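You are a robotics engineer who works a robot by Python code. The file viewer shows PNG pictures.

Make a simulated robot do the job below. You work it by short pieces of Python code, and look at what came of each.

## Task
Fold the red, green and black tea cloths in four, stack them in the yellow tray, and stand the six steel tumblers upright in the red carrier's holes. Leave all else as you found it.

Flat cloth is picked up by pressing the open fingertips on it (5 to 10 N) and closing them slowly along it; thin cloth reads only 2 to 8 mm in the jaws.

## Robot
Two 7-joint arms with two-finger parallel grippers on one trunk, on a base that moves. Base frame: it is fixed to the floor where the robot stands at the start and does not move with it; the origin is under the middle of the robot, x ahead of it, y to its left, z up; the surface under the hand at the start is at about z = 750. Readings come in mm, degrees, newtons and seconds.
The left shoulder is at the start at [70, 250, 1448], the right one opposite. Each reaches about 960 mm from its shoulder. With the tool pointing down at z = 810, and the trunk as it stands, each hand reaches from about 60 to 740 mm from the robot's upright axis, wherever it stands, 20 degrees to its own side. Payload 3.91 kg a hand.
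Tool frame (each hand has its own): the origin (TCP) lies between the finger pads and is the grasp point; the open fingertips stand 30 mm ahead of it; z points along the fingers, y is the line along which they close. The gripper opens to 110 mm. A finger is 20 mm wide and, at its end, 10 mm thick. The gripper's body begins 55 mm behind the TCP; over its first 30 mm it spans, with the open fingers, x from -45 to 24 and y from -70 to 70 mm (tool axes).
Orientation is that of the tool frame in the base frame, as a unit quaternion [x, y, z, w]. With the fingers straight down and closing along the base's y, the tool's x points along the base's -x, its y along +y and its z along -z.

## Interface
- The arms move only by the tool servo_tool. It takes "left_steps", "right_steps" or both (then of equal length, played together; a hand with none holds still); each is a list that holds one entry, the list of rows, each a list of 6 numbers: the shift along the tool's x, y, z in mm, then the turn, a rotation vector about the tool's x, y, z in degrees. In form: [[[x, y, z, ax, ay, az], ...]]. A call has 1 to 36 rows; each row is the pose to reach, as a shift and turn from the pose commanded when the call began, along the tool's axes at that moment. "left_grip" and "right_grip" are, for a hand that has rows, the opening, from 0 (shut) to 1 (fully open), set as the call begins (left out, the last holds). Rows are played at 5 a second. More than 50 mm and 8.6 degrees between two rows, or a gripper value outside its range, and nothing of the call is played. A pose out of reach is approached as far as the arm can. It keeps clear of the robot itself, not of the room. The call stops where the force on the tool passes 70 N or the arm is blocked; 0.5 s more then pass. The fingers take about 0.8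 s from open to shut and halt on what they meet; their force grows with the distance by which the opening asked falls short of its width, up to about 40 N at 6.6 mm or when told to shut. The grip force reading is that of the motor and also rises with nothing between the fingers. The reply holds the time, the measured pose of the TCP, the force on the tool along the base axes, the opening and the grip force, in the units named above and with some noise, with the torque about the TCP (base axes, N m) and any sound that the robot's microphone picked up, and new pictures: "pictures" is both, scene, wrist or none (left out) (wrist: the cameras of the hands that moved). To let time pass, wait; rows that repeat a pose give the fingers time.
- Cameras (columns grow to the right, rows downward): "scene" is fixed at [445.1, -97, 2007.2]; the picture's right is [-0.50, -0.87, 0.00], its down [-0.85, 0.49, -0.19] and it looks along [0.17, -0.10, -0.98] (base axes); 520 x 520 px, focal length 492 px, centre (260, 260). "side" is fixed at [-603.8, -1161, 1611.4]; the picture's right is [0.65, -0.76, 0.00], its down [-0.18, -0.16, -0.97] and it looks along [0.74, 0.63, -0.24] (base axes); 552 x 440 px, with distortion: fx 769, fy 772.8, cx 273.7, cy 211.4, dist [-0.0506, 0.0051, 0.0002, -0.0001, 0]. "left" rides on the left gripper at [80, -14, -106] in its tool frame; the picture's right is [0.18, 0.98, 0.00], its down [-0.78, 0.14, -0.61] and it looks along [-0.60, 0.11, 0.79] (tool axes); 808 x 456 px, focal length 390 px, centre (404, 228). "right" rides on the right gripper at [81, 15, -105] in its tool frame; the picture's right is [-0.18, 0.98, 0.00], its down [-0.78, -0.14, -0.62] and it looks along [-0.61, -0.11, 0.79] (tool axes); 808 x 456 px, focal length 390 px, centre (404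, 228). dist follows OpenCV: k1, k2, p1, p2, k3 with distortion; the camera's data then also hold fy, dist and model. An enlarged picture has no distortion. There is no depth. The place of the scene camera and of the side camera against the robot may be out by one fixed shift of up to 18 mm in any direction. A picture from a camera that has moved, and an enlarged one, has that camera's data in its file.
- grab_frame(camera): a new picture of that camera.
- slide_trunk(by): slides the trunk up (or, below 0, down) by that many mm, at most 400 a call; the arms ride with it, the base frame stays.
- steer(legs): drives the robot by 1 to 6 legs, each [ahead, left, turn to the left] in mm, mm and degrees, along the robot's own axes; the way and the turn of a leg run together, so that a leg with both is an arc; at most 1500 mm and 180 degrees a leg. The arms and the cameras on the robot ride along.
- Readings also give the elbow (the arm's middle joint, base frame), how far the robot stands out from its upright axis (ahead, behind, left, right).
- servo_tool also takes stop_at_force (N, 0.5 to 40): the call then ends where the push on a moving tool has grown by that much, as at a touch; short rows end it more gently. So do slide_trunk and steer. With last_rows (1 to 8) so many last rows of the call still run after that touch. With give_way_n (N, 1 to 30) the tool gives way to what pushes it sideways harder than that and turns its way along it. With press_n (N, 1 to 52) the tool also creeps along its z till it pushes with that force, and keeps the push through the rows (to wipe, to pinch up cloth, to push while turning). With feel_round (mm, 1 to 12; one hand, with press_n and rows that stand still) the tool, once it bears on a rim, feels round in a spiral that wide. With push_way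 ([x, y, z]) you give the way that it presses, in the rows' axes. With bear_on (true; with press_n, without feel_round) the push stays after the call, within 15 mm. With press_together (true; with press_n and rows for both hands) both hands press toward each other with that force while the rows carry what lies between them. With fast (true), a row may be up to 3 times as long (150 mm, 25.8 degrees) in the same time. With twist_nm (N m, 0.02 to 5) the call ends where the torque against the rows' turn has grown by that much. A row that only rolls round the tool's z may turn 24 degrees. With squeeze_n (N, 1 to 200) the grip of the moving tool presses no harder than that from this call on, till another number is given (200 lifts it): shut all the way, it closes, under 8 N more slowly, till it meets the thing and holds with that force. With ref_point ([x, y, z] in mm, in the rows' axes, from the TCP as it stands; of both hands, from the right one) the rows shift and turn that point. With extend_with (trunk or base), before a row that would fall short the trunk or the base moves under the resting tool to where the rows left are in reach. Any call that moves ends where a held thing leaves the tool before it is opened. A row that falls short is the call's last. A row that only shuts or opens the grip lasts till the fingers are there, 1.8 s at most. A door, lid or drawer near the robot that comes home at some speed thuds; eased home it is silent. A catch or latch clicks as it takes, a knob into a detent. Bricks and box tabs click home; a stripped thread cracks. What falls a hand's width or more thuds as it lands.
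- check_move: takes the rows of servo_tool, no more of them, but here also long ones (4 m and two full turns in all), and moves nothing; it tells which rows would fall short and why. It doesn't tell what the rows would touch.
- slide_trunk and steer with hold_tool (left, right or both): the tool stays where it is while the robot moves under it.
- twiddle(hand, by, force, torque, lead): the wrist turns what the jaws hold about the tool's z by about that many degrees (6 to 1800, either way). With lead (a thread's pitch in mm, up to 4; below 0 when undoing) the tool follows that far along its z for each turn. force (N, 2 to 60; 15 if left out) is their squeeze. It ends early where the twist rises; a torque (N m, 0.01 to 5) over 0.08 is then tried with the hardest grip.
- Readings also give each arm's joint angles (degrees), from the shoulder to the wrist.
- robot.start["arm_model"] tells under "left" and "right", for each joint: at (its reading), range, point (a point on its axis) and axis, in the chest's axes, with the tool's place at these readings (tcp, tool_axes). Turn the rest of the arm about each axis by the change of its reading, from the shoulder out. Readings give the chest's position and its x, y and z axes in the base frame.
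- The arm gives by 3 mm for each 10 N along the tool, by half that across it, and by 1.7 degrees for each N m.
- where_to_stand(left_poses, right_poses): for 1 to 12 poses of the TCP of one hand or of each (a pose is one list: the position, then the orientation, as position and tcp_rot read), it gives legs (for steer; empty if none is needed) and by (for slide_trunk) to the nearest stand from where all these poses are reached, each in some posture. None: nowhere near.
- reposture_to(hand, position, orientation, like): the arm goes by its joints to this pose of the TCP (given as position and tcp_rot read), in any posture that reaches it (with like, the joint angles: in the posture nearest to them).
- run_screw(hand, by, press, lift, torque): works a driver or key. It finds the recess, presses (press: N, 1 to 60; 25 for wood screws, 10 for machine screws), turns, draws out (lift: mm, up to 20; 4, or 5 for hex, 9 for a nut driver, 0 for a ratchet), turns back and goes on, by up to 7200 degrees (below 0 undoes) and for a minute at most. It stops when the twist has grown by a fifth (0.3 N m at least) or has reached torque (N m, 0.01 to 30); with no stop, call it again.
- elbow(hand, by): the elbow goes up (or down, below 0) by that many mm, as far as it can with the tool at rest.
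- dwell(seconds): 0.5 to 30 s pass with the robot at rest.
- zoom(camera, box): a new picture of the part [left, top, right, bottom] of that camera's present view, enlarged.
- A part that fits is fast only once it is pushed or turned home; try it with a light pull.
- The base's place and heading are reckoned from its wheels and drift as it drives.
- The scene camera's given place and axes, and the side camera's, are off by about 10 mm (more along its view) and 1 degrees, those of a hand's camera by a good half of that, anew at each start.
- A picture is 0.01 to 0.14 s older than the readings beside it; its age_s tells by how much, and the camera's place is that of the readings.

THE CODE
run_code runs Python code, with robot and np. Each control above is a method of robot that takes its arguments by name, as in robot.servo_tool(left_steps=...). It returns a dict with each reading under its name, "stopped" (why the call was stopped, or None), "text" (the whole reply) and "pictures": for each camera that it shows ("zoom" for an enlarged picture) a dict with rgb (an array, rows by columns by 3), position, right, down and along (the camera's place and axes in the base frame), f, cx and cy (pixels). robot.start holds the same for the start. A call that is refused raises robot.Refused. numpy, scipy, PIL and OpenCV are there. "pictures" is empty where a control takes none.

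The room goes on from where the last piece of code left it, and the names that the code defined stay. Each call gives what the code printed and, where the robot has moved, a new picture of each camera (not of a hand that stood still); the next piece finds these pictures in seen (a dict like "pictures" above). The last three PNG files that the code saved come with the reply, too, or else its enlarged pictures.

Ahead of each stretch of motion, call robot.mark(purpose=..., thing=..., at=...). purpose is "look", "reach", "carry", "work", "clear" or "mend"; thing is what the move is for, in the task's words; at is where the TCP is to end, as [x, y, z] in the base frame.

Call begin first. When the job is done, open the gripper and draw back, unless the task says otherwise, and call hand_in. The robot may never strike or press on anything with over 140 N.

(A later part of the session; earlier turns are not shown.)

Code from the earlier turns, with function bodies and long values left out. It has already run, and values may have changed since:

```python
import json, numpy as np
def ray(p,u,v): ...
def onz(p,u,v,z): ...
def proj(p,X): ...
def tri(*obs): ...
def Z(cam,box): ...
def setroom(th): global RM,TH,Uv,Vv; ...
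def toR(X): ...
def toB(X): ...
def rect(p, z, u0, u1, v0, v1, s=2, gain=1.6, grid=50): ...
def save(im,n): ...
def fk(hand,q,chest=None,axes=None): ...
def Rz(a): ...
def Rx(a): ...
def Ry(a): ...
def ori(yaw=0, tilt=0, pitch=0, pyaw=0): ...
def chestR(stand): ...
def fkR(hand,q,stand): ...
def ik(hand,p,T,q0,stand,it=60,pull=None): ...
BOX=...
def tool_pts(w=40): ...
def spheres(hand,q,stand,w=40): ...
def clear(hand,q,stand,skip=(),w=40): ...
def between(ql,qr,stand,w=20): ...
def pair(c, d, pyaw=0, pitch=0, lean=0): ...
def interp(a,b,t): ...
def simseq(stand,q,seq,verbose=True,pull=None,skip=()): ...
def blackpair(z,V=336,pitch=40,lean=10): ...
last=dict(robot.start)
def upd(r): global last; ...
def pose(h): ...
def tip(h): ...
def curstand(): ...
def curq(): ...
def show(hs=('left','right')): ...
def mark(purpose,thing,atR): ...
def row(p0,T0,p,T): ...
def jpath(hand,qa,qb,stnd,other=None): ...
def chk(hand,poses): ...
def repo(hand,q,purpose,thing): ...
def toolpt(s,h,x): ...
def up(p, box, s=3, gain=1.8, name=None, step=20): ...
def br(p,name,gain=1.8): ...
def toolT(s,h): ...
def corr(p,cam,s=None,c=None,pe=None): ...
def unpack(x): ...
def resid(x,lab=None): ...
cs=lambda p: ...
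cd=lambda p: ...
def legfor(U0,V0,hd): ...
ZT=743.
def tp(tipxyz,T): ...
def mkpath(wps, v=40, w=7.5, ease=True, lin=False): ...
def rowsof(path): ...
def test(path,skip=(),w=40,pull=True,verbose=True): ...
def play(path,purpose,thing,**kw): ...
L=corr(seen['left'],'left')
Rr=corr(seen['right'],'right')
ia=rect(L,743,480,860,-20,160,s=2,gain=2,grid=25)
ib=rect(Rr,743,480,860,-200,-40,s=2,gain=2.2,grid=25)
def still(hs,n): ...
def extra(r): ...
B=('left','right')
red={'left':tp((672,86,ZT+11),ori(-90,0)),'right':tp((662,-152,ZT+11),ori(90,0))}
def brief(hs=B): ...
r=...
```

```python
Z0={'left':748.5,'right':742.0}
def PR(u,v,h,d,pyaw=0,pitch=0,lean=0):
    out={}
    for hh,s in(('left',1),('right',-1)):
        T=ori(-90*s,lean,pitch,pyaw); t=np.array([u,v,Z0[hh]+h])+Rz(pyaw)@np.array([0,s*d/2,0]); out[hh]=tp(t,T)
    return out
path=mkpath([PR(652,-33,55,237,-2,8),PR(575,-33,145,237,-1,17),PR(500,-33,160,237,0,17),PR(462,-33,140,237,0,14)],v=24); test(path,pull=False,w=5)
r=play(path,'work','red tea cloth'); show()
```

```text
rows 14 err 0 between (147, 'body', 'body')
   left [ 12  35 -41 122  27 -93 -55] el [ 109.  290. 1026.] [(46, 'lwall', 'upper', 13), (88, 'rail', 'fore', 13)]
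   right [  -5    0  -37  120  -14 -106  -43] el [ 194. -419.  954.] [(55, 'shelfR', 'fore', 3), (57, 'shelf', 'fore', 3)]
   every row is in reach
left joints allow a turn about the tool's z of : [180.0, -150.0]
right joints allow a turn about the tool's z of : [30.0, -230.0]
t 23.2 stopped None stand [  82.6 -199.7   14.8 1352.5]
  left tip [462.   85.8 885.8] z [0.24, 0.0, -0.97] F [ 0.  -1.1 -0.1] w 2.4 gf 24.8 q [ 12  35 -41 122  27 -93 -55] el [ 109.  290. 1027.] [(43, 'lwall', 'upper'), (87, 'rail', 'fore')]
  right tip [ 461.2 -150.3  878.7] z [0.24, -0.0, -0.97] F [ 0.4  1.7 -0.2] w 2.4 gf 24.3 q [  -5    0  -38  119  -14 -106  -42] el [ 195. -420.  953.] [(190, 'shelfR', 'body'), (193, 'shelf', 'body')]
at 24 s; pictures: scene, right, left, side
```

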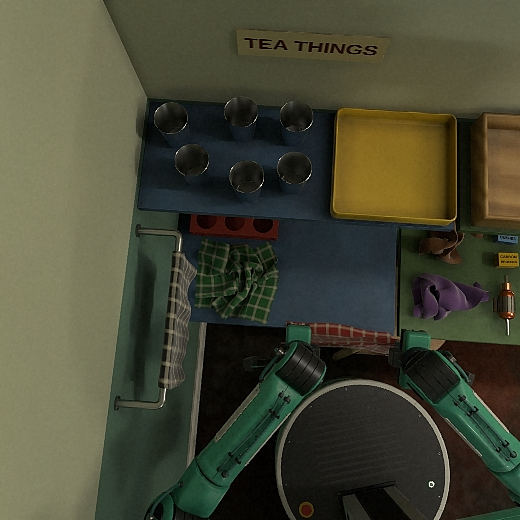

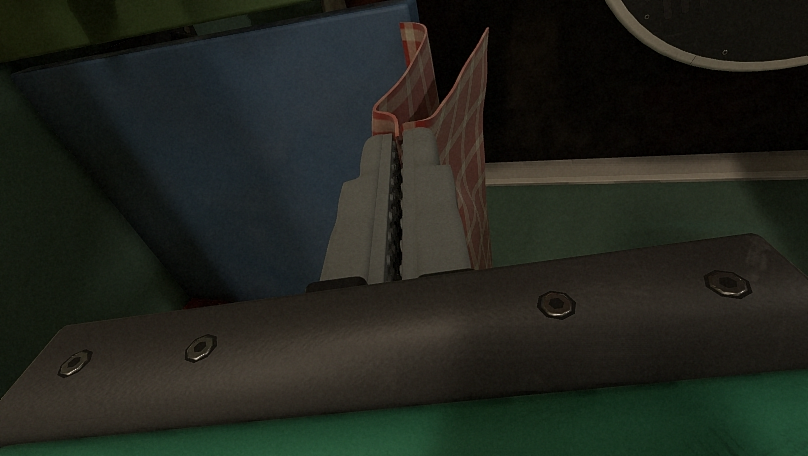

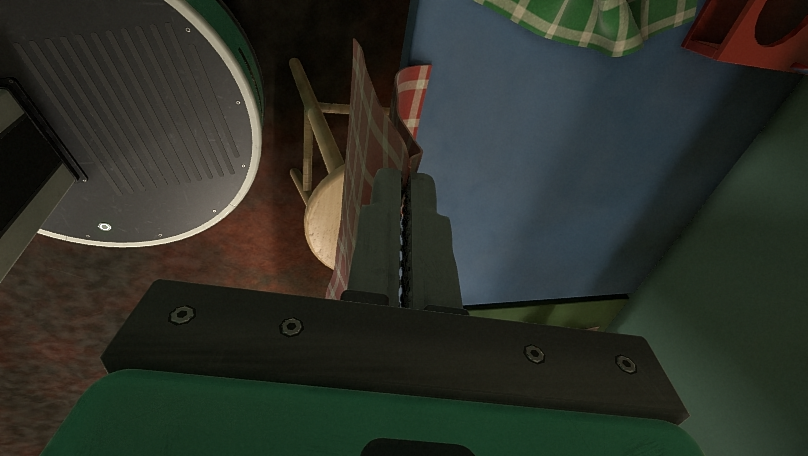

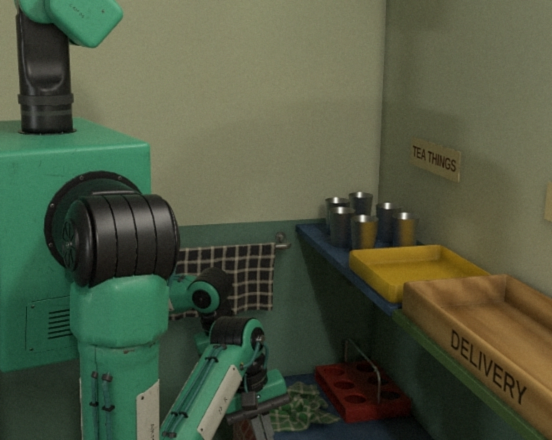

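```python
path=mkpath([PR(440,-33,130,237,0,8),PR(442,-33,75,237,0,3),PR(500,-33,30,237,0,0),PR(570,-33,18,237,0,0),PR(645,-33,12,237,0,0)],v=20); test(path,pull=False,w=5)
r=play(path,'work','red tea cloth'); show()
```

```text
rows 17 err 0 between (146, 'body', 'body')
   left [ 35  12 -46  64  32 -84 -72] el [ 293.  188. 1036.] [(44, 'lwall', 'upper', 0), (89, 'rail', 'fore', 0)]
   right [ 18  -2 -22  75   5 -92 -54] el [ 344. -368.  979.] [(83, 'shelfR', 'fore', 16), (88, 'shelf', 'fore', 16)]
   every row is in reach
left joints allow a turn about the tool's z of : [110.0, -180.0]
right joints allow a turn about the tool's z of : [40.0, -150.0]
t 27.5 stopped None stand [  85.3 -199.7   14.8 1352.7]
  left tip [645.1  84.8 760.8] z [0.0, 0.0, -1.0] F [ 0.2 -0.5 -0.1] w 2.4 gf 24.4 q [ 34  13 -46  66  32 -84 -72] el [ 291.  190. 1036.] [(54, 'carrier', 'finger'), (61, 'black', 'upper')]
  right tip [ 645.4 -152.4  753.7] z [-0.0, -0.0, -1.0] F [-0.4  0.4 -0.2] w 2.4 gf 23.9 q [ 18  -2 -22  76   5 -93 -54] el [ 342. -370.  978.] [(81, 'shelfR', 'fore'), (86, 'shelf', 'fore')]
at 28 s; pictures: scene, right, left, side
```

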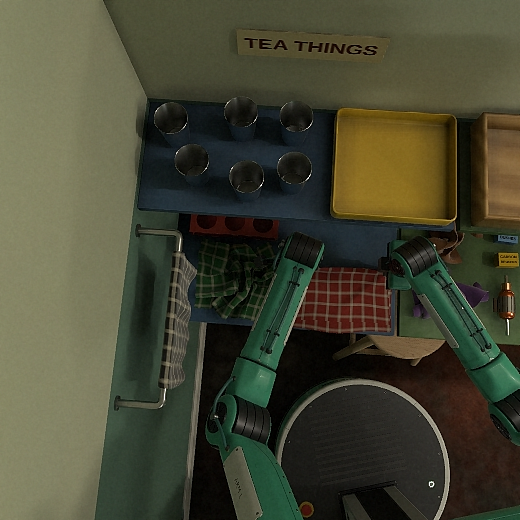

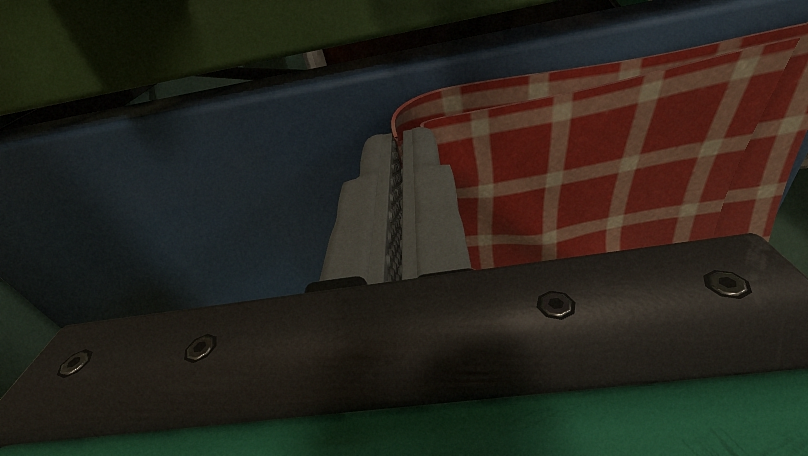

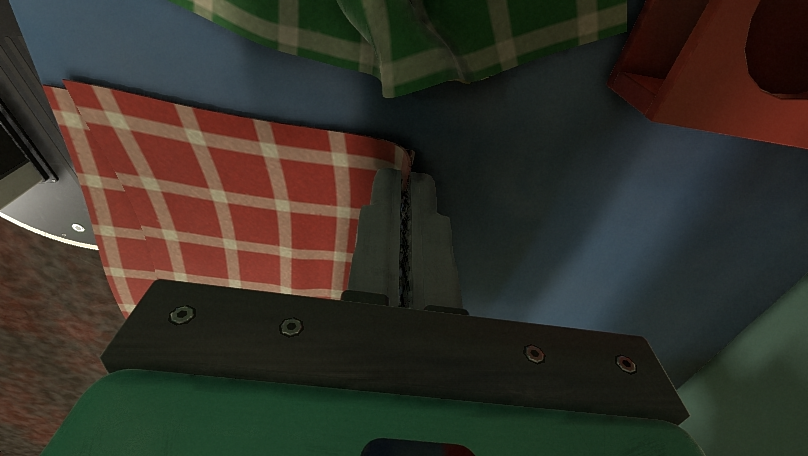

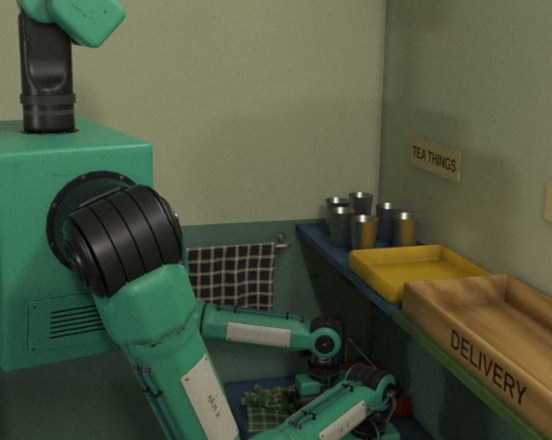

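```python
r=play(mkpath([PR(667,-33,6,237,0,0)],v=14),'work','red tea cloth')
mark('clear','red tea cloth',pose('right')[0]+[0,0,40])
path=mkpath([PR(669,-33,10,237,0,0),PR(667,-33,42,237,0,0)],v=11)
r=play(path,'clear','red tea cloth',left_grip=0.3,right_grip=0.3); show()
for py in(-90,90):
  for ln in(8,14):
    print(py,ln); path=mkpath([PR(625,-33,55,215,py/3,0,ln/2),PR(595,-33,45,170,py*2/3,0,ln),PR(590,-33,20,125,py,0,ln)]); test(path,pull=False,w=44)
```

```text
left joints allow a turn about the tool's z of : [110.0, -210.0]
right joints allow a turn about the tool's z of : [40.0, -140.0]
left joints allow a turn about the tool's z of : [110.0, -190.0]
right joints allow a turn about the tool's z of : [40.0, -150.0]
t 29.9 stopped None stand [  85.5 -199.7   14.8 1352.7]
  left tip [666.9  86.6 790.2] z [-0.0, 0.0, -1.0] F [ 0.1 -0.  -0.1] w 33.3 gf 0.1 q [ 37  12 -45  65  33 -87 -72] el [ 309.  188. 1048.] [(44, 'carrier', 'finger'), (46, 'shelf', 'fore')]
  right tip [ 667.7 -152.   783.9] z [-0.01, -0.01, -1.0] F [ 0.3 -0.4  0.1] w 33.3 gf 0.0 q [ 21  -2 -21  76   6 -96 -54] el [ 363. -366.  987.] [(48, 'shelfR', 'fore'), (52, 'shelf', 'fore')]
-90 8
rows 14 err 0 between (6, 'fore', 'fore')
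   left [  45    3  -65   53   46  -85 -150] el [ 366.  136. 1077.] [(34, 'shelf', 'fore', 4), (51, 'black', 'upper', 4)]
   right [  2 -22 -21  82 -24 -86  38] el [ 206. -264.  986.] [(50, 'shelfR', 'fore', 0), (55, 'shelf', 'fore', 0)]
   every row is in reach
-90 14
rows 14 err 0 between (21, 'fore', 'fore')
   left [  47   -1  -63   44   48  -88 -155] el [ 382.  112. 1088.] [(33, 'shelf', 'fore', 5), (57, 'black', 'upper', 5)]
   right [ -1 -22 -23  84 -29 -81  39] el [ 188. -269.  985.] [(50, 'shelfR', 'fore', 0), (55, 'shelf', 'fore', 0)]
   every row is in reach
90 8
rows 14 err 0 between (48, 'fore', 'fore')
   left [  5   0 -30  93   1 -90  16] el [141.  66. 956.] [(49, 'shelf', 'fore', 0), (52, 'carrier', 'finger', 0)]
   right [  37   -5  -43   50   27  -88 -130] el [ 445. -309. 1046.] [(39, 'shelfR', 'fore', 4), (44, 'shelf', 'fore', 4)]
   every row is in reach
90 14
rows 14 err 0 between (75, 'fore', 'fore')
   left [  2   0 -29  96  -3 -84  15] el [116.  60. 953.] [(49, 'shelf', 'fore', 0), (52, 'carrier', 'finger', 0)]
   right [  40   -7  -40   43   30  -89 -134] el [ 455. -293. 1061.] [(39, 'shelfR', 'fore', 4), (45, 'shelf', 'fore', 4)]
   every row is in reach
at 30 s; pictures: scene, right, left, side
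```

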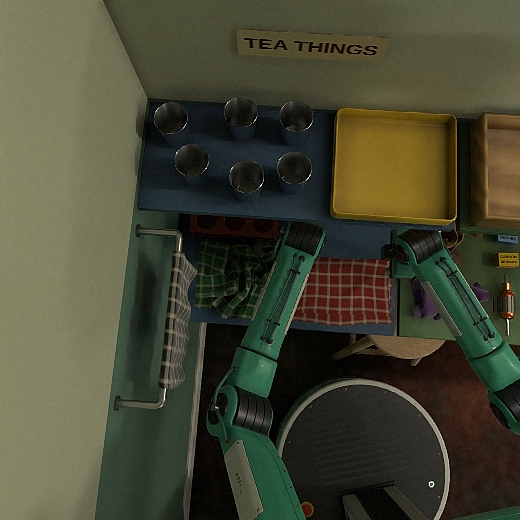

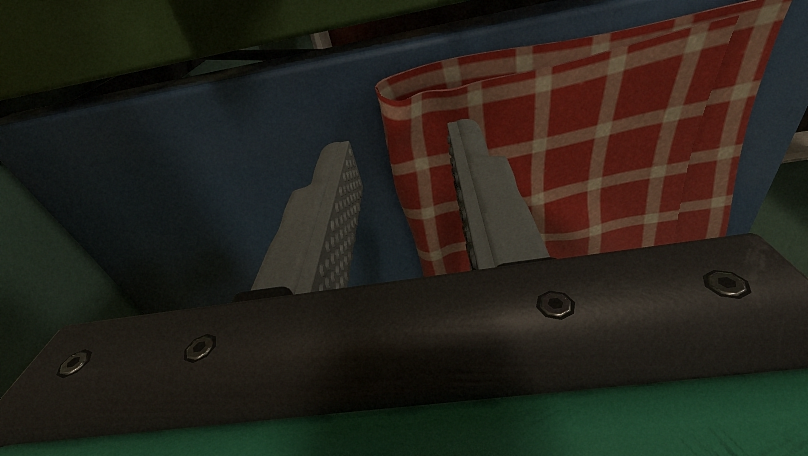

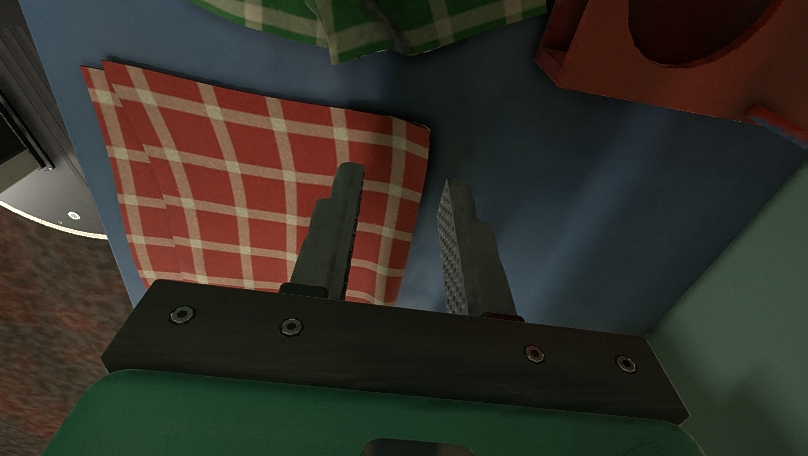

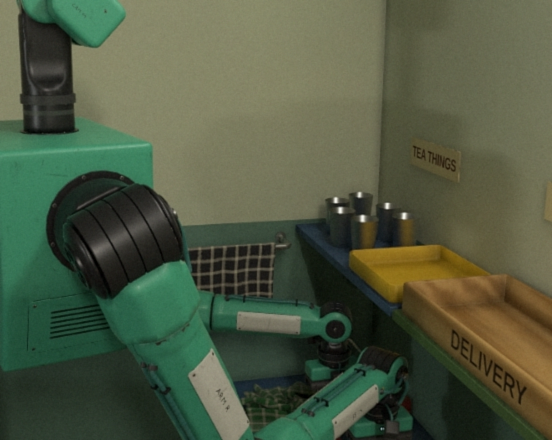

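```python
L=corr(seen['left'],'left'); Rr=corr(seen['right'],'right')
zz=cs(Z('scene',[270,235,410,345]))
ia=rect(L,749,470,700,-20,130,s=2.5,gain=2,grid=25); ib=rect(Rr,743,470,700,-190,-40,s=2.5,gain=2.2,grid=25)
save(np.hstack([ia,ib]),'a.png'); save(rect(zz,745,470,700,-190,130,s=2.5,grid=25),'b.png')
```

```text
at 30 s; pictures: a.png, b.png
```

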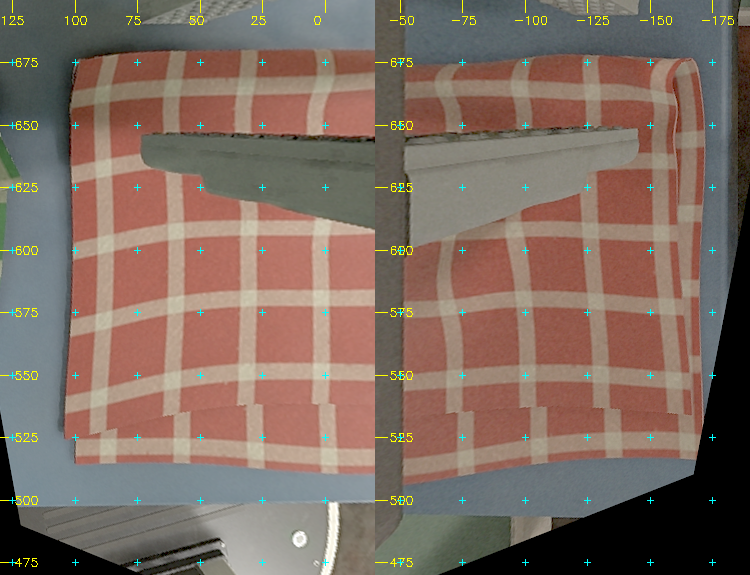

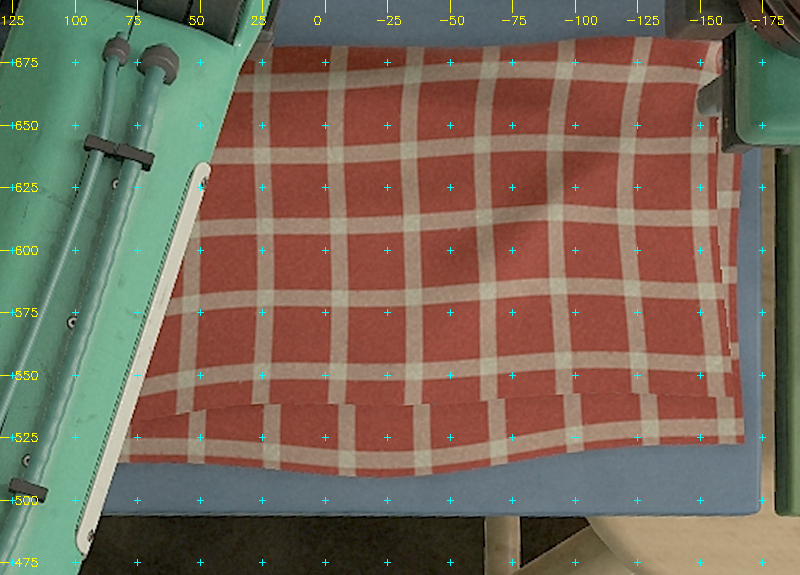

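```python
def TD(un,uf,v,h,ln=14,lf=5,pyaw=90,vf=None):
    vf=v if vf is None else vf
    return {'left':tp((un,v,Z0['left']+h),ori(-90,ln,0,pyaw)),'right':tp((uf,vf,Z0['right']+h),ori(90,lf,0,pyaw))}
path=mkpath([PR(635,-33,45,200,32,0,4),PR(612,-33,38,150,65,0,8),TD(553,665,-33,18)]); test(path,pull=False,w=44)
r=play(path,'reach','red tea cloth',left_grip=0.4,right_grip=0.4); show()
```

```text
rows 14 err 0 between (48, 'fore', 'fore')
   left [  6   0 -31  92  -1 -83  16] el [144.  68. 957.] [(50, 'shelf', 'fore', 0), (51, 'carrier', 'finger', 0)]
   right [  37   -5  -43   50   25  -86 -130] el [ 446. -309. 1047.] [(46, 'shelfR', 'fore', 4), (52, 'shelf', 'fore', 4)]
   every row is in reach
left joints allow a turn about the tool's z of : [280.0, -30.0]
right joints allow a turn about the tool's z of : [100.0, -50.0]
t 33.3 stopped None stand [  84.5 -199.8   14.8 1352.6]
  left tip [553.  -33.8 767.5] z [0.24, -0.0, -0.97] F [ 0.2  0.5 -0.1] w 44.5 gf 0.3 q [  5   0 -30  92  -1 -84  15] el [140.  61. 956.] [(104, 'table', 'body'), (165, 'shelf', 'fore')]
  right tip [665.1 -32.9 760.2] z [-0.08, 0.0, -1.0] F [ 0.2 -0.1 -0.1] w 44.2 gf 0.0 q [  38   -5  -44   50   26  -85 -129] el [ 445. -314. 1047.] [(68, 'shelf', 'fore'), (74, 'shelfR', 'fore')]
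at 33 s; pictures: scene, right, left, side
```

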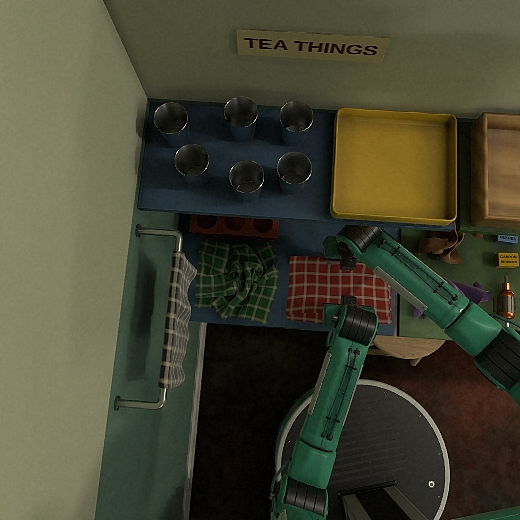

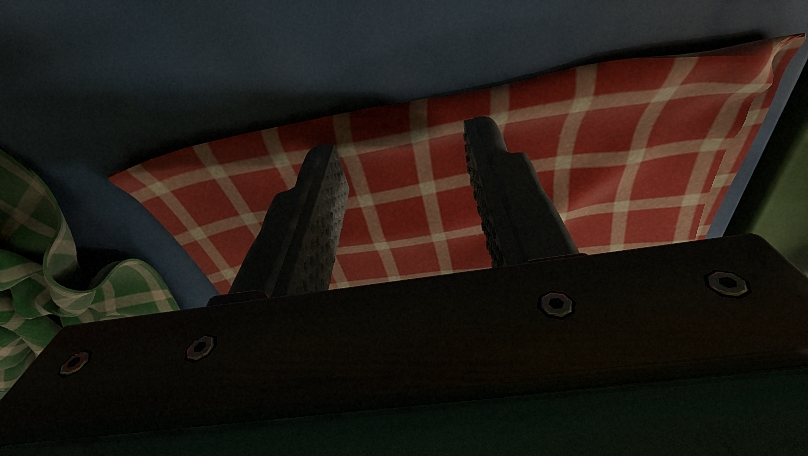

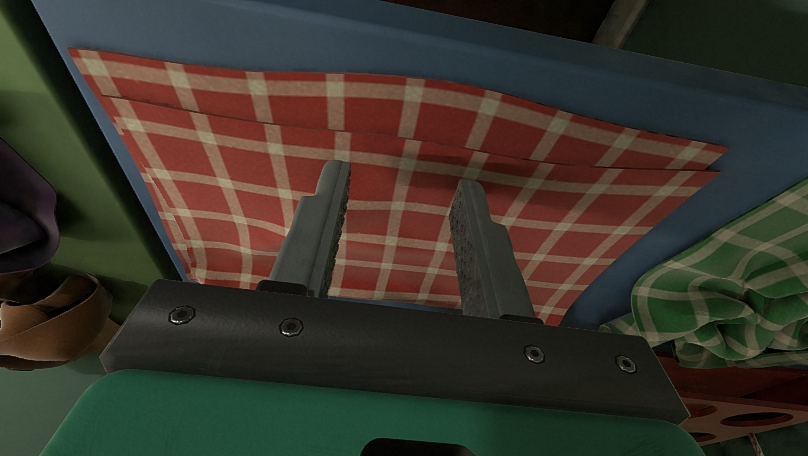

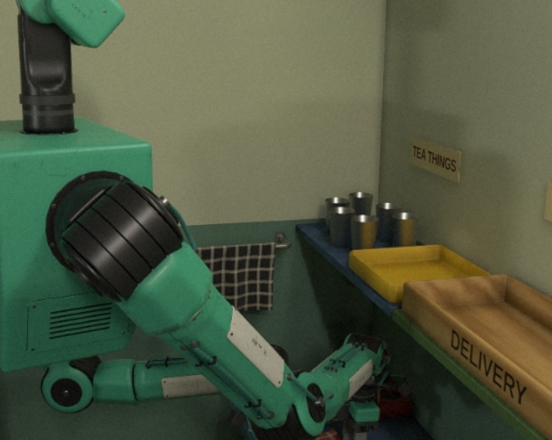

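```python
L=corr(seen['left'],'left'); Rr=corr(seen['right'],'right')
for zz in(745,749): print(zz,[toR(onz(L,u,v,zz))[:2] for u,v in((68,47),(727,148),(98,95),(720,172),(412,140))])
for zz in(743,747,751): print(zz,[toR(onz(Rr,u,v,zz))[:2] for u,v in((108,178),(805,33),(418,100))])
```

```text
745 [array([ 527.1, -168.3]), array([519.3,  99.6]), array([ 547.2, -166. ]), array([531.7, 107.1]), array([543., -33.])]
749 [array([ 524.4, -164.8]), array([516.9,  95.4]), array([ 544. , -162.6]), array([529. , 102.7]), array([539.9, -33.4])]
743 [array([668.2,  93.9]), array([ 675.1, -170.3]), array([677., -41.])]
747 [array([670.3,  89.8]), array([ 677. , -166.7]), array([678.8, -41.2])]
751 [array([672.4,  85.7]), array([ 678.9, -163.1]), array([680.6, -41.3])]
at 33 s; pictures: none, as the robot has not moved
```

```python
def pinch(hs,thing,F=7,n=7,sq=25):
    mark('work',thing,pose(hs[-1])[0])
    r=upd(robot.servo_tool(**still(hs,n),press_n=F)); brief(hs)
    if min(last[h+'_wrist_force'][2] for h in hs)<F-2.5:
        r=upd(robot.servo_tool(**still(hs,3),press_n=F)); brief(hs)
    if min(last[h+'_wrist_force'][2] for h in hs)<F-3: print('no contact yet'); return
    r=upd(robot.servo_tool(**still(hs,6),press_n=F,squeeze_n=sq,**{h+'_grip':0 for h in hs})); brief(hs)
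r=play(mkpath([TD(556,664,-32,6,vf=-38)],v=12),'reach','red tea cloth'); brief()
pinch(B,'red tea cloth',F=8)
```

```text
left joints allow a turn about the tool's z of : [270.0, -30.0]
right joints allow a turn about the tool's z of : [100.0, -50.0]
   l tip[556.  -32.  753.6] F[-0.   0.4 -0.1] w44.5 gf0.1 | r tip[664.  -37.4 748.5] F[-0.1  0.   0. ] w44.2 gf0.1 None
   l tip[557.1 -31.8 752.4] F[-0.5  0.5  5.7] w44.5 gf0.0 | r tip[662.5 -36.5 741.5] F[-0.6 -0.8  7.3] w43.9 gf0.1 None
   l tip[558.4 -32.3 752.3] F[ 1.2 -0.4  6.7] w8.8 gf23.3 | r tip[662.8 -36.6 741.5] F[-1.3 -1.1  9. ] w2.0 gf24.8 None
at 39 s; pictures: scene, right, left, side
```

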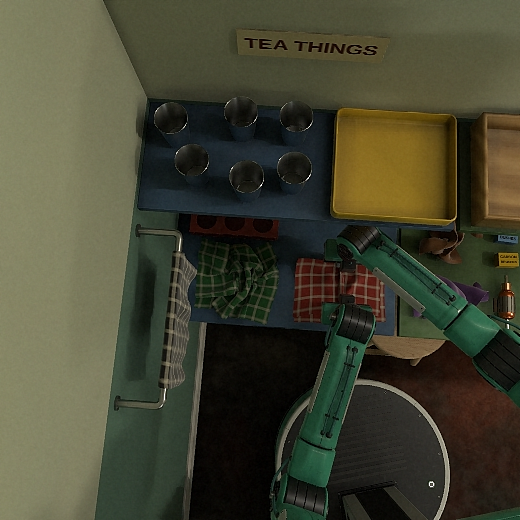

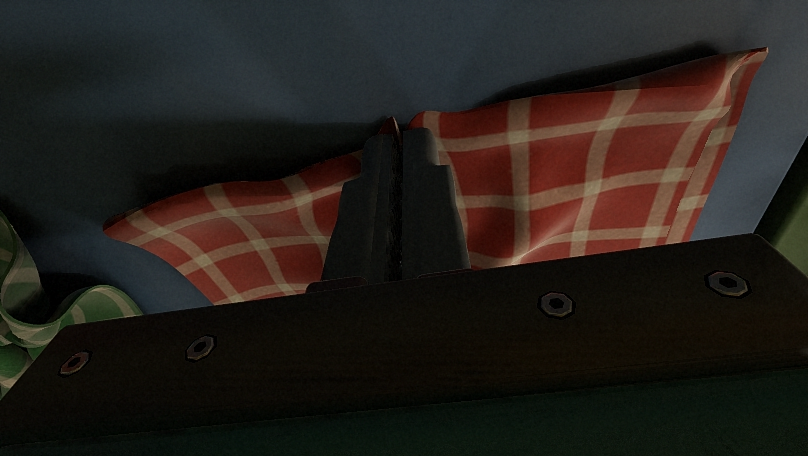

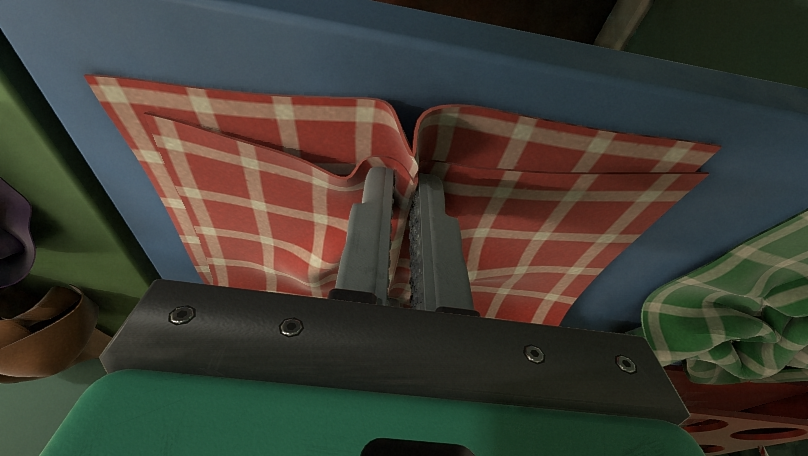

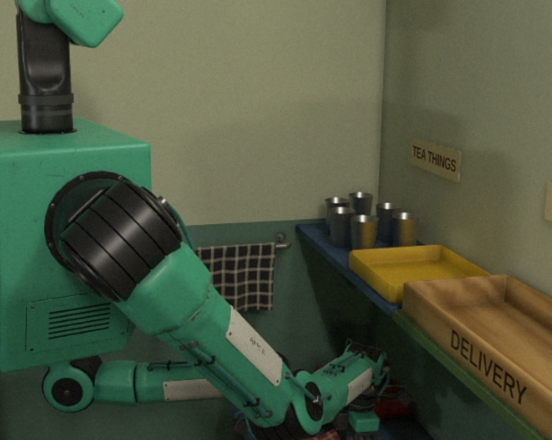

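```python
br(Z('left',[270,70,550,228]),'a.png',1.6); br(Z('right',[260,70,540,228]),'b.png',2.4); br(Z('scene',[275,235,405,345]),'c.png',1.5)
```

```text
at 39 s; pictures: a.png, b.png, c.png
```

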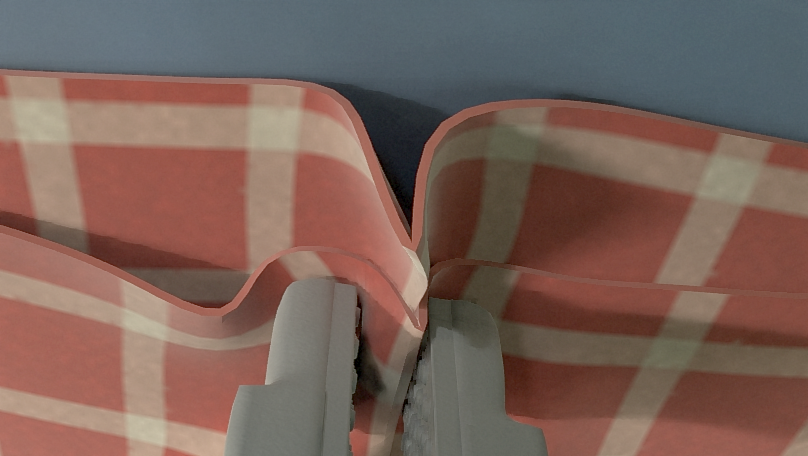

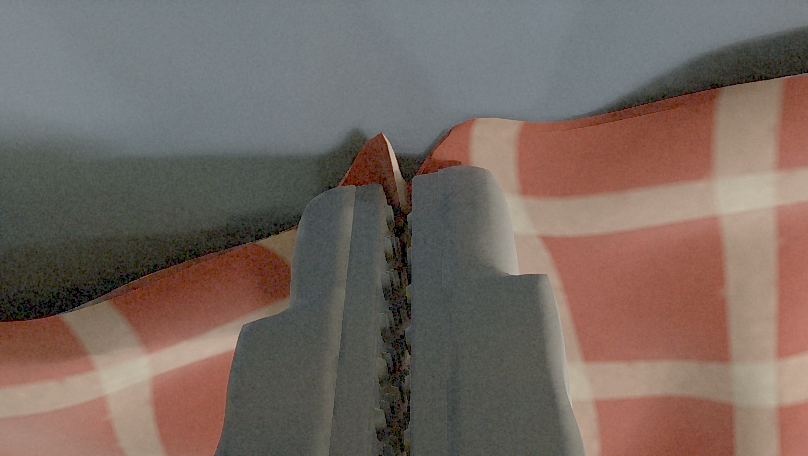

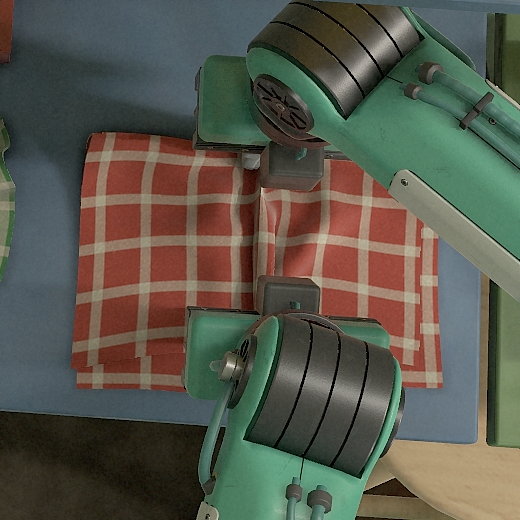

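```python
def PP(u,v,z,d,pyaw=0,pitch=0,ll=5,lr=5,skew=0,dz=6.5):
    # pair by absolute height z of the right tip; skew turns only the line between the tips
    out={}
    for hh,s,ln in(('left',1,ll),('right',-1,lr)):
        T=ori(-90*s,ln,pitch,pyaw); t=np.array([u,v,z+(dz if s>0 else 0)])+Rz(pyaw+skew)@np.array([0,s*d/2,0]); out[hh]=tp(t,T)
    return out
dd=np.linalg.norm((tip('left')-tip('right'))[:2]); print(dd)
path=mkpath([PP(598,-35,790,dd,90,0,14,3,-2,9),PP(560,-37,860,dd,80,0,13,2,-1,8),PP(555,-50,905,dd,45,10,9,4,0,7),PP(575,-68,935,dd,0,28,5,5,0,6)],v=22,w=7); test(path,pull=False,w=8)
r=play(path,'work','red tea cloth'); show()
```

```text
104.56859303108493
rows 20 err 0 between (31, 'body', 'body')
   left [ 24  22 -49 115  20 -87 -50] el [ 210.  237. 1016.] [(86, 'rail', 'fore', 19), (88, 'black', 'fore', 19)]
   right [  4  -3 -33 115 -17 -97 -49] el [ 251. -382.  957.] [(12, 'shelf', 'fore', 6), (28, 'trayF', 'fore', 6)]
   every row is in reach
left joints allow a turn about the tool's z of : [170.0, -110.0]
right joints allow a turn about the tool's z of : [20.0, -170.0]
t 43.8 stopped None stand [  84.  -199.8   14.8 1352.5]
  left tip [576.5 -16.  936.7] z [0.46, -0.09, -0.88] F [ 0.2  1.  -0.2] w 3.4 gf 24.3 q [ 24  23 -50 115  21 -87 -50] el [ 210.  237. 1017.] [(83, 'rail', 'fore'), (85, 'black', 'fore')]
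  right tip [ 574.7 -119.9  931.5] z [0.47, 0.08, -0.88] F [-0.1  0.  -0.1] w 2.0 gf 24.2 q [  4  -3 -33 115 -17 -97 -48] el [ 248. -384.  956.] [(96, 'shelf', 'body'), (98, 'shelfR', 'body')]
at 44 s; pictures: scene, right, left, side
```

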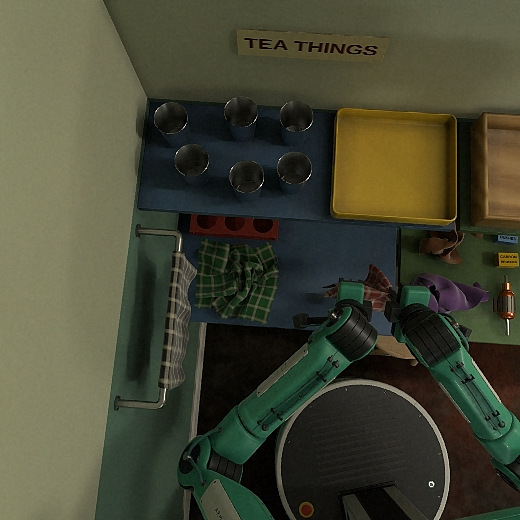

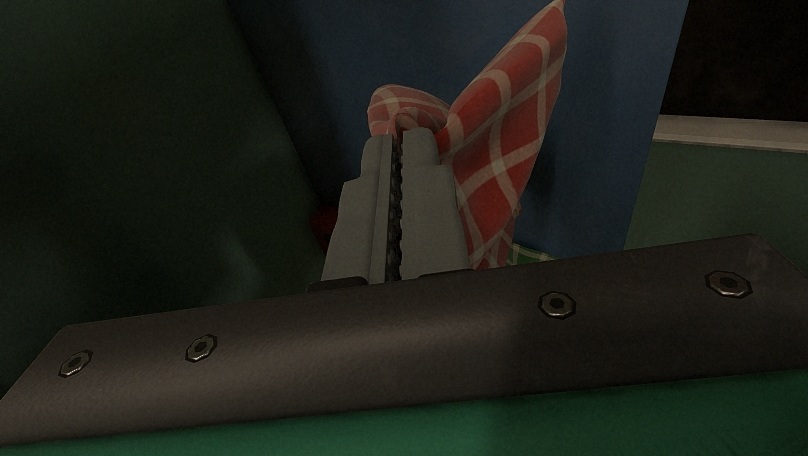

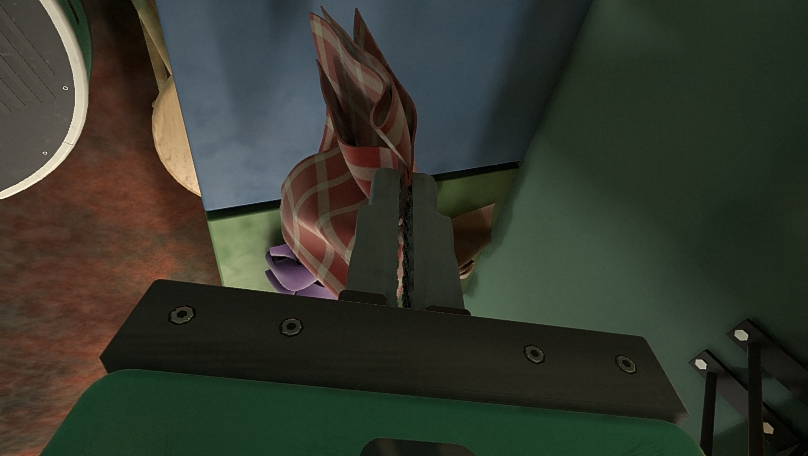

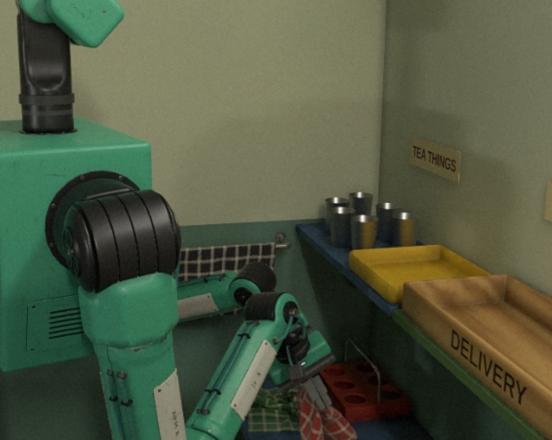

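```python
br(Z('left',[180,0,580,320]),'a.png',1.8); br(Z('side',[270,360,380,440]),'b.png',1.8); br(Z('scene',[310,245,410,345]),'c.png',1.7)
```

```text
at 45 s; pictures: a.png, b.png, c.png
```

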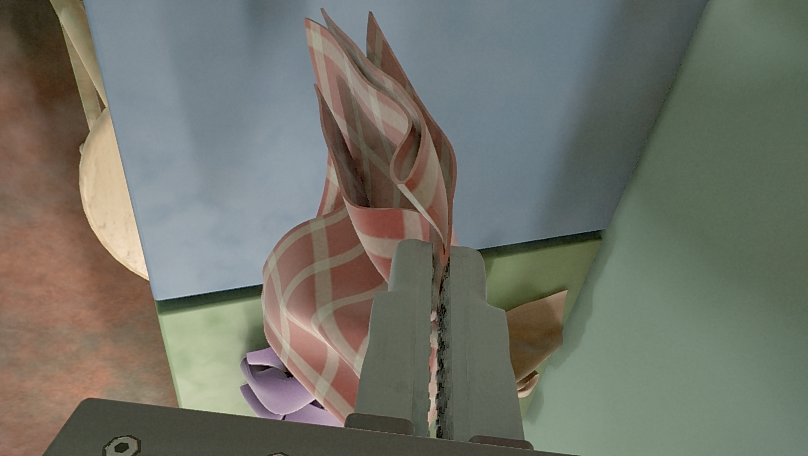

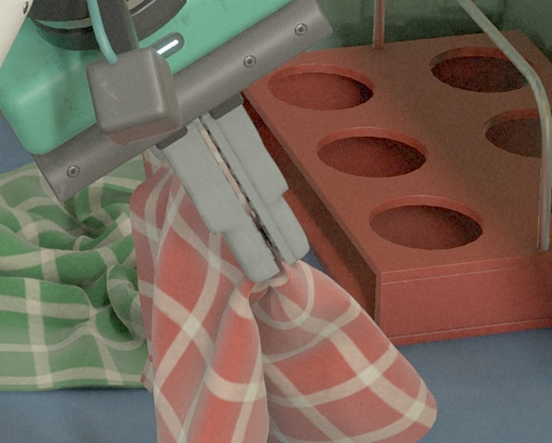

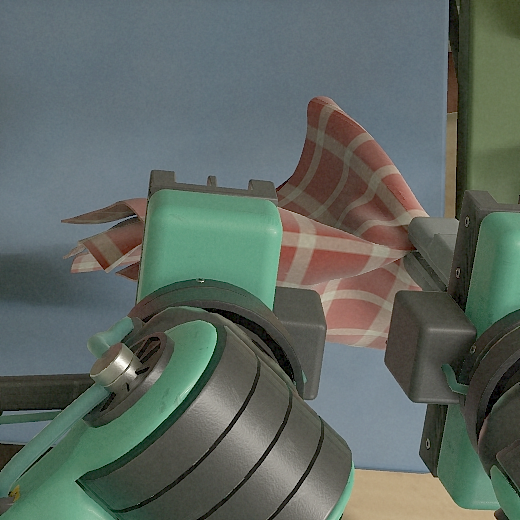

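```python
def go(wps,purpose,thing,v=35,w_=7.5,skip=(),wid=20,minc=18,minb=12,lin=False,ease=True,**kw):
    path=mkpath(wps,v=v,w=w_,lin=lin,ease=ease)
    stnd=curstand(); q=curq(); worst={h:[(999,)] for h in path}; bw=(999,); em=0; N=len(next(iter(path.values())))
    for i in range(N):
        for h in path:
            q[h],e=ik(h,*path[h][i],q[h],stnd,30); em=max(em,e)
            c=[x+(i,) for x in clear(h,q[h],stnd,skip,wid)]
            if c[0]<worst[h][0]: worst[h]=c
        bw=min(bw,between(q['left'],q['right'],stnd,wid)+(i,))
    ck=robot.check_move(**rowsof({k:v_[:36] for k,v_ in path.items()}))['text']
    print('rows',N,'err',round(em),'between',bw,{h:(q[h].round().astype(int).tolist(),worst[h]) for h in path},ck[:300])
    if kw.pop('dry',False): return None
    if min(worst[h][0][0] for h in path)<minc or bw[0]<minb or 'every row' not in ck:
        print('NOT PLAYED'); return None
    hh=kw.pop('markhand',None) or ('right' if 'right' in path else 'left'); mark(purpose,thing,path[hh][-1][0])
    for i in range(0,N,36):
        r=upd(robot.servo_tool(**rowsof({k:v_[i:i+36] for k,v_ in path.items()}),**kw))
        if r['stopped']: print('STOPPED',r['stopped']); break
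    extra(r); return r
def trunk(by,purpose,thing,h='right'):
    mark(purpose,thing,pose(h)[0]+[0,0,by]); r=upd(robot.slide_trunk(by=by))
    if r['stopped']: print('STOPPED',r['stopped'])
    return r
trunk(145,'carry','red tea cloth'); brief()
r=go([PP(590,-70,1170,dd+1,0,30,5,5,0,5),PP(625,-70,1215,dd+2,0,30,5,5,0,5)],'carry','red tea cloth',v=28,wid=5); show()
```

```text
l tip[ 576.5  -15.5 1081.2] F[ 0.2  0.8 -0.1] w3.4 gf24.4 | r tip[ 574.6 -120.1 1076.3] F[ 0.2  0.1 -0.3] w2.0 gf24.4 None
rows 7 err 0 between (31, 'body', 'body', 0) {'left': ([38, 16, -44, 116, 28, -101, -51], [(59, 'rail', 'upper', 4), (70, 'black', 'upper', 4)]), 'right': ([19, -10, -26, 120, -17, -113, -59], [(68, 'trayF', 'finger', 6), (72, 'crate', 'finger', 6)])} every row is in reach
t 50.5 stopped None stand [  84.9 -199.5   14.8 1497.1]
  left tip [ 624.4  -17.5 1220.3] z [0.5, -0.09, -0.86] F [ 0.4  0.6 -0.2] w 3.4 gf 24.3 q [  38   17  -44  117   28 -102  -50] el [ 300.  220. 1202.] [(66, 'rail', 'upper'), (68, 'black', 'upper')]
  right tip [ 625.3 -124.1 1214.7] z [0.5, 0.09, -0.86] F [ 0.   0.5 -1.1] w 2.0 gf 25.0 q [  20   -7  -28  120  -15 -114  -56] el [ 343. -328. 1132.] [(71, 'trayF', 'finger'), (72, 'crate', 'finger')]
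at 51 s; pictures: scene, right, left, side
```

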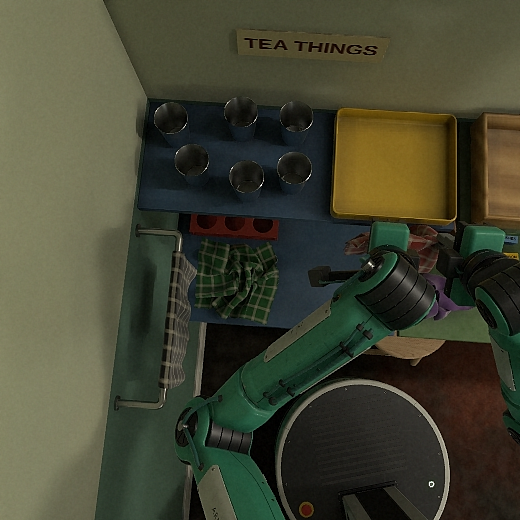

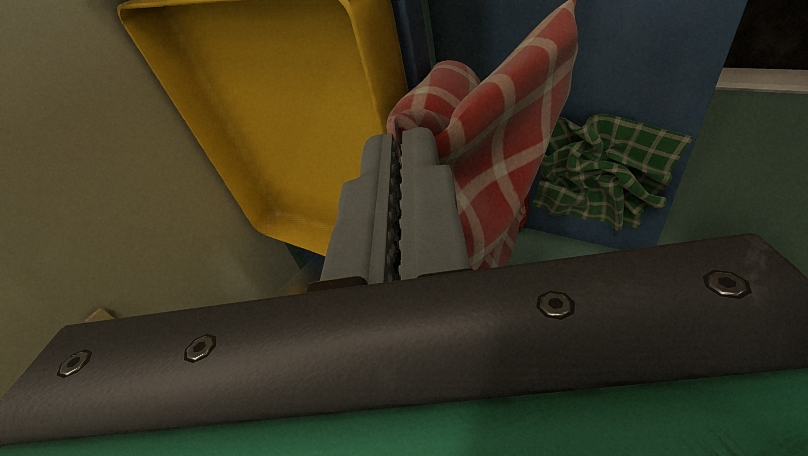

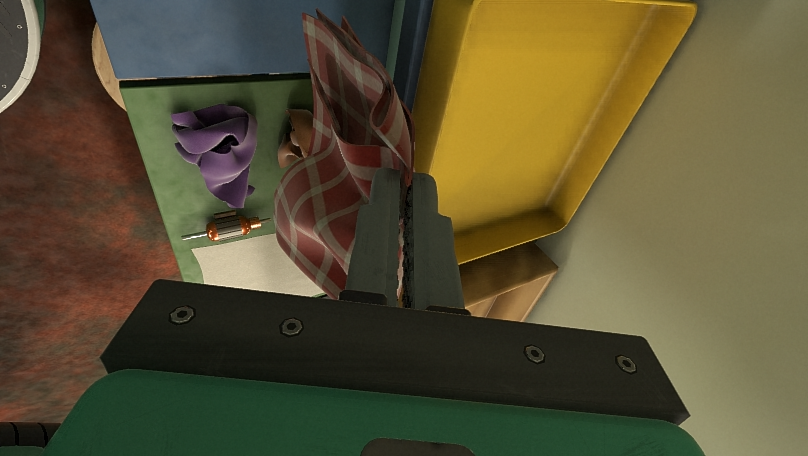

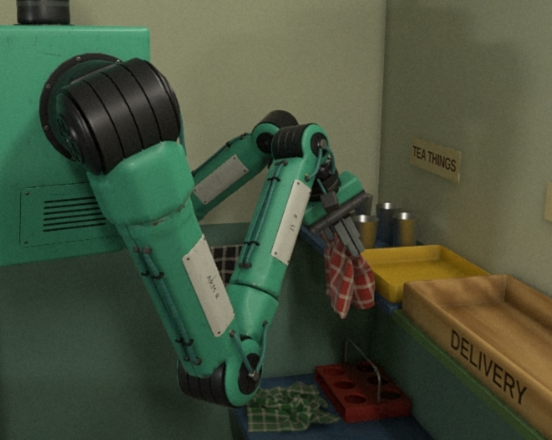

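```python
L=corr(seen['left'],'left'); Rr=corr(seen['right'],'right')
for nm,a,b in(('BL',(697,8),(258,230)),('BR',(565,229),(118,8))):
    X,e=tri((L,*a),(Rr,*b)); print(nm,toR(X),e)
for zz in(1162,1168):
    print(zz,'L front',toR(onz(L,456,62,zz)),toR(onz(L,435,150,zz)),'L back',toR(onz(L,635,112,zz)),'L right',toR(onz(L,500,251,zz)),'R front',toR(onz(Rr,363,55,zz)),'R back',toR(onz(Rr,190,125,zz)),'R left',toR(onz(Rr,300,247,zz)),'R right',toR(onz(Rr,200,1,zz)))
br(Z('side',[305,215,415,325]),'a.png',1.7)
```

```text
BL [ 878.5   47.4 1156.6] [6.1, 6.1]
BR [ 879.5 -165.3 1158.4] [5.6, 5.6]
1162 L front [ 681.3   13.1 1162. ] [ 682.5  -41.  1162. ] L back [ 882.8  -31.8 1162. ] L right [ 793.5 -170.2 1162. ] R front [ 673.5 -139.  1162. ] R back [ 859.8  -83.2 1162. ] R left [ 801.    36.5 1162. ] R right [ 773.7 -166.9 1162. ]
1168 L front [ 676.4   15.6 1168. ] [ 677.6  -36.7 1168. ] L back [ 870.7  -27.7 1168. ] L right [ 784.6 -161.2 1168. ] R front [ 668.7 -141.4 1168. ] R back [ 847.5  -87.9 1168. ] R left [ 791.1   27.  1168. ] R right [ 764.9 -168.2 1168. ]
at 51 s; pictures: a.png
```

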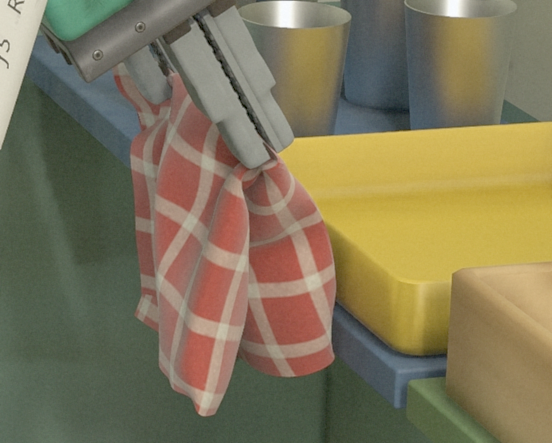

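```python
BOX.update({'trayF':((677,-167,1120),(684,53,1160)),'trayL':((676,47,1120),(877,53,1160)),'trayR':((676,-167,1120),(877,-160,1160)),'shelf':((670,-173,1100),(880,400,1124)),'back':((879,-900,0),(1000,500,2200))})
r=go([PP(690,-70,1190,dd+3,0,28,5,5,0,8),PP(745,-70,1165,dd+3,0,24,5,5,0,8),PP(790,-70,1152,dd+3,0,22,5,5,0,8),PP(830,-70,1146,dd+3,0,22,5,5,0,8)],'carry','red tea cloth',v=16,wid=5,minc=8); show()
```

```text
rows 15 err 0 between (34, 'body', 'body', 0) {'left': ([55, 1, -44, 62, 32, -82, -67], [(18, 'back', 'body', 14), (26, 'shelf', 'finger', 14)]), 'right': ([38, -5, -13, 79, -2, -96, -62], [(18, 'back', 'body', 14), (18, 'shelf', 'finger', 14)])} every row is in reach
t 54.5 stopped None stand [  86.3 -199.8   14.8 1497.8]
  left tip [ 829.4  -16.  1154.8] z [0.38, -0.09, -0.92] F [ 0.1 -0.1  2. ] w 3.4 gf 24.7 q [ 55   2 -45  64  33 -83 -67] el [ 408.  143. 1280.] [(20, 'back', 'body'), (26, 'shelf', 'finger')]
  right tip [ 829.3 -123.6 1146.3] z [0.37, 0.09, -0.92] F [-0.   0.4  0.5] w 2.0 gf 24.3 q [ 38  -6 -13  80  -2 -96 -62] el [ 452. -315. 1197.] [(16, 'shelf', 'finger'), (20, 'back', 'body')]
at 55 s; pictures: scene, right, left, side
```

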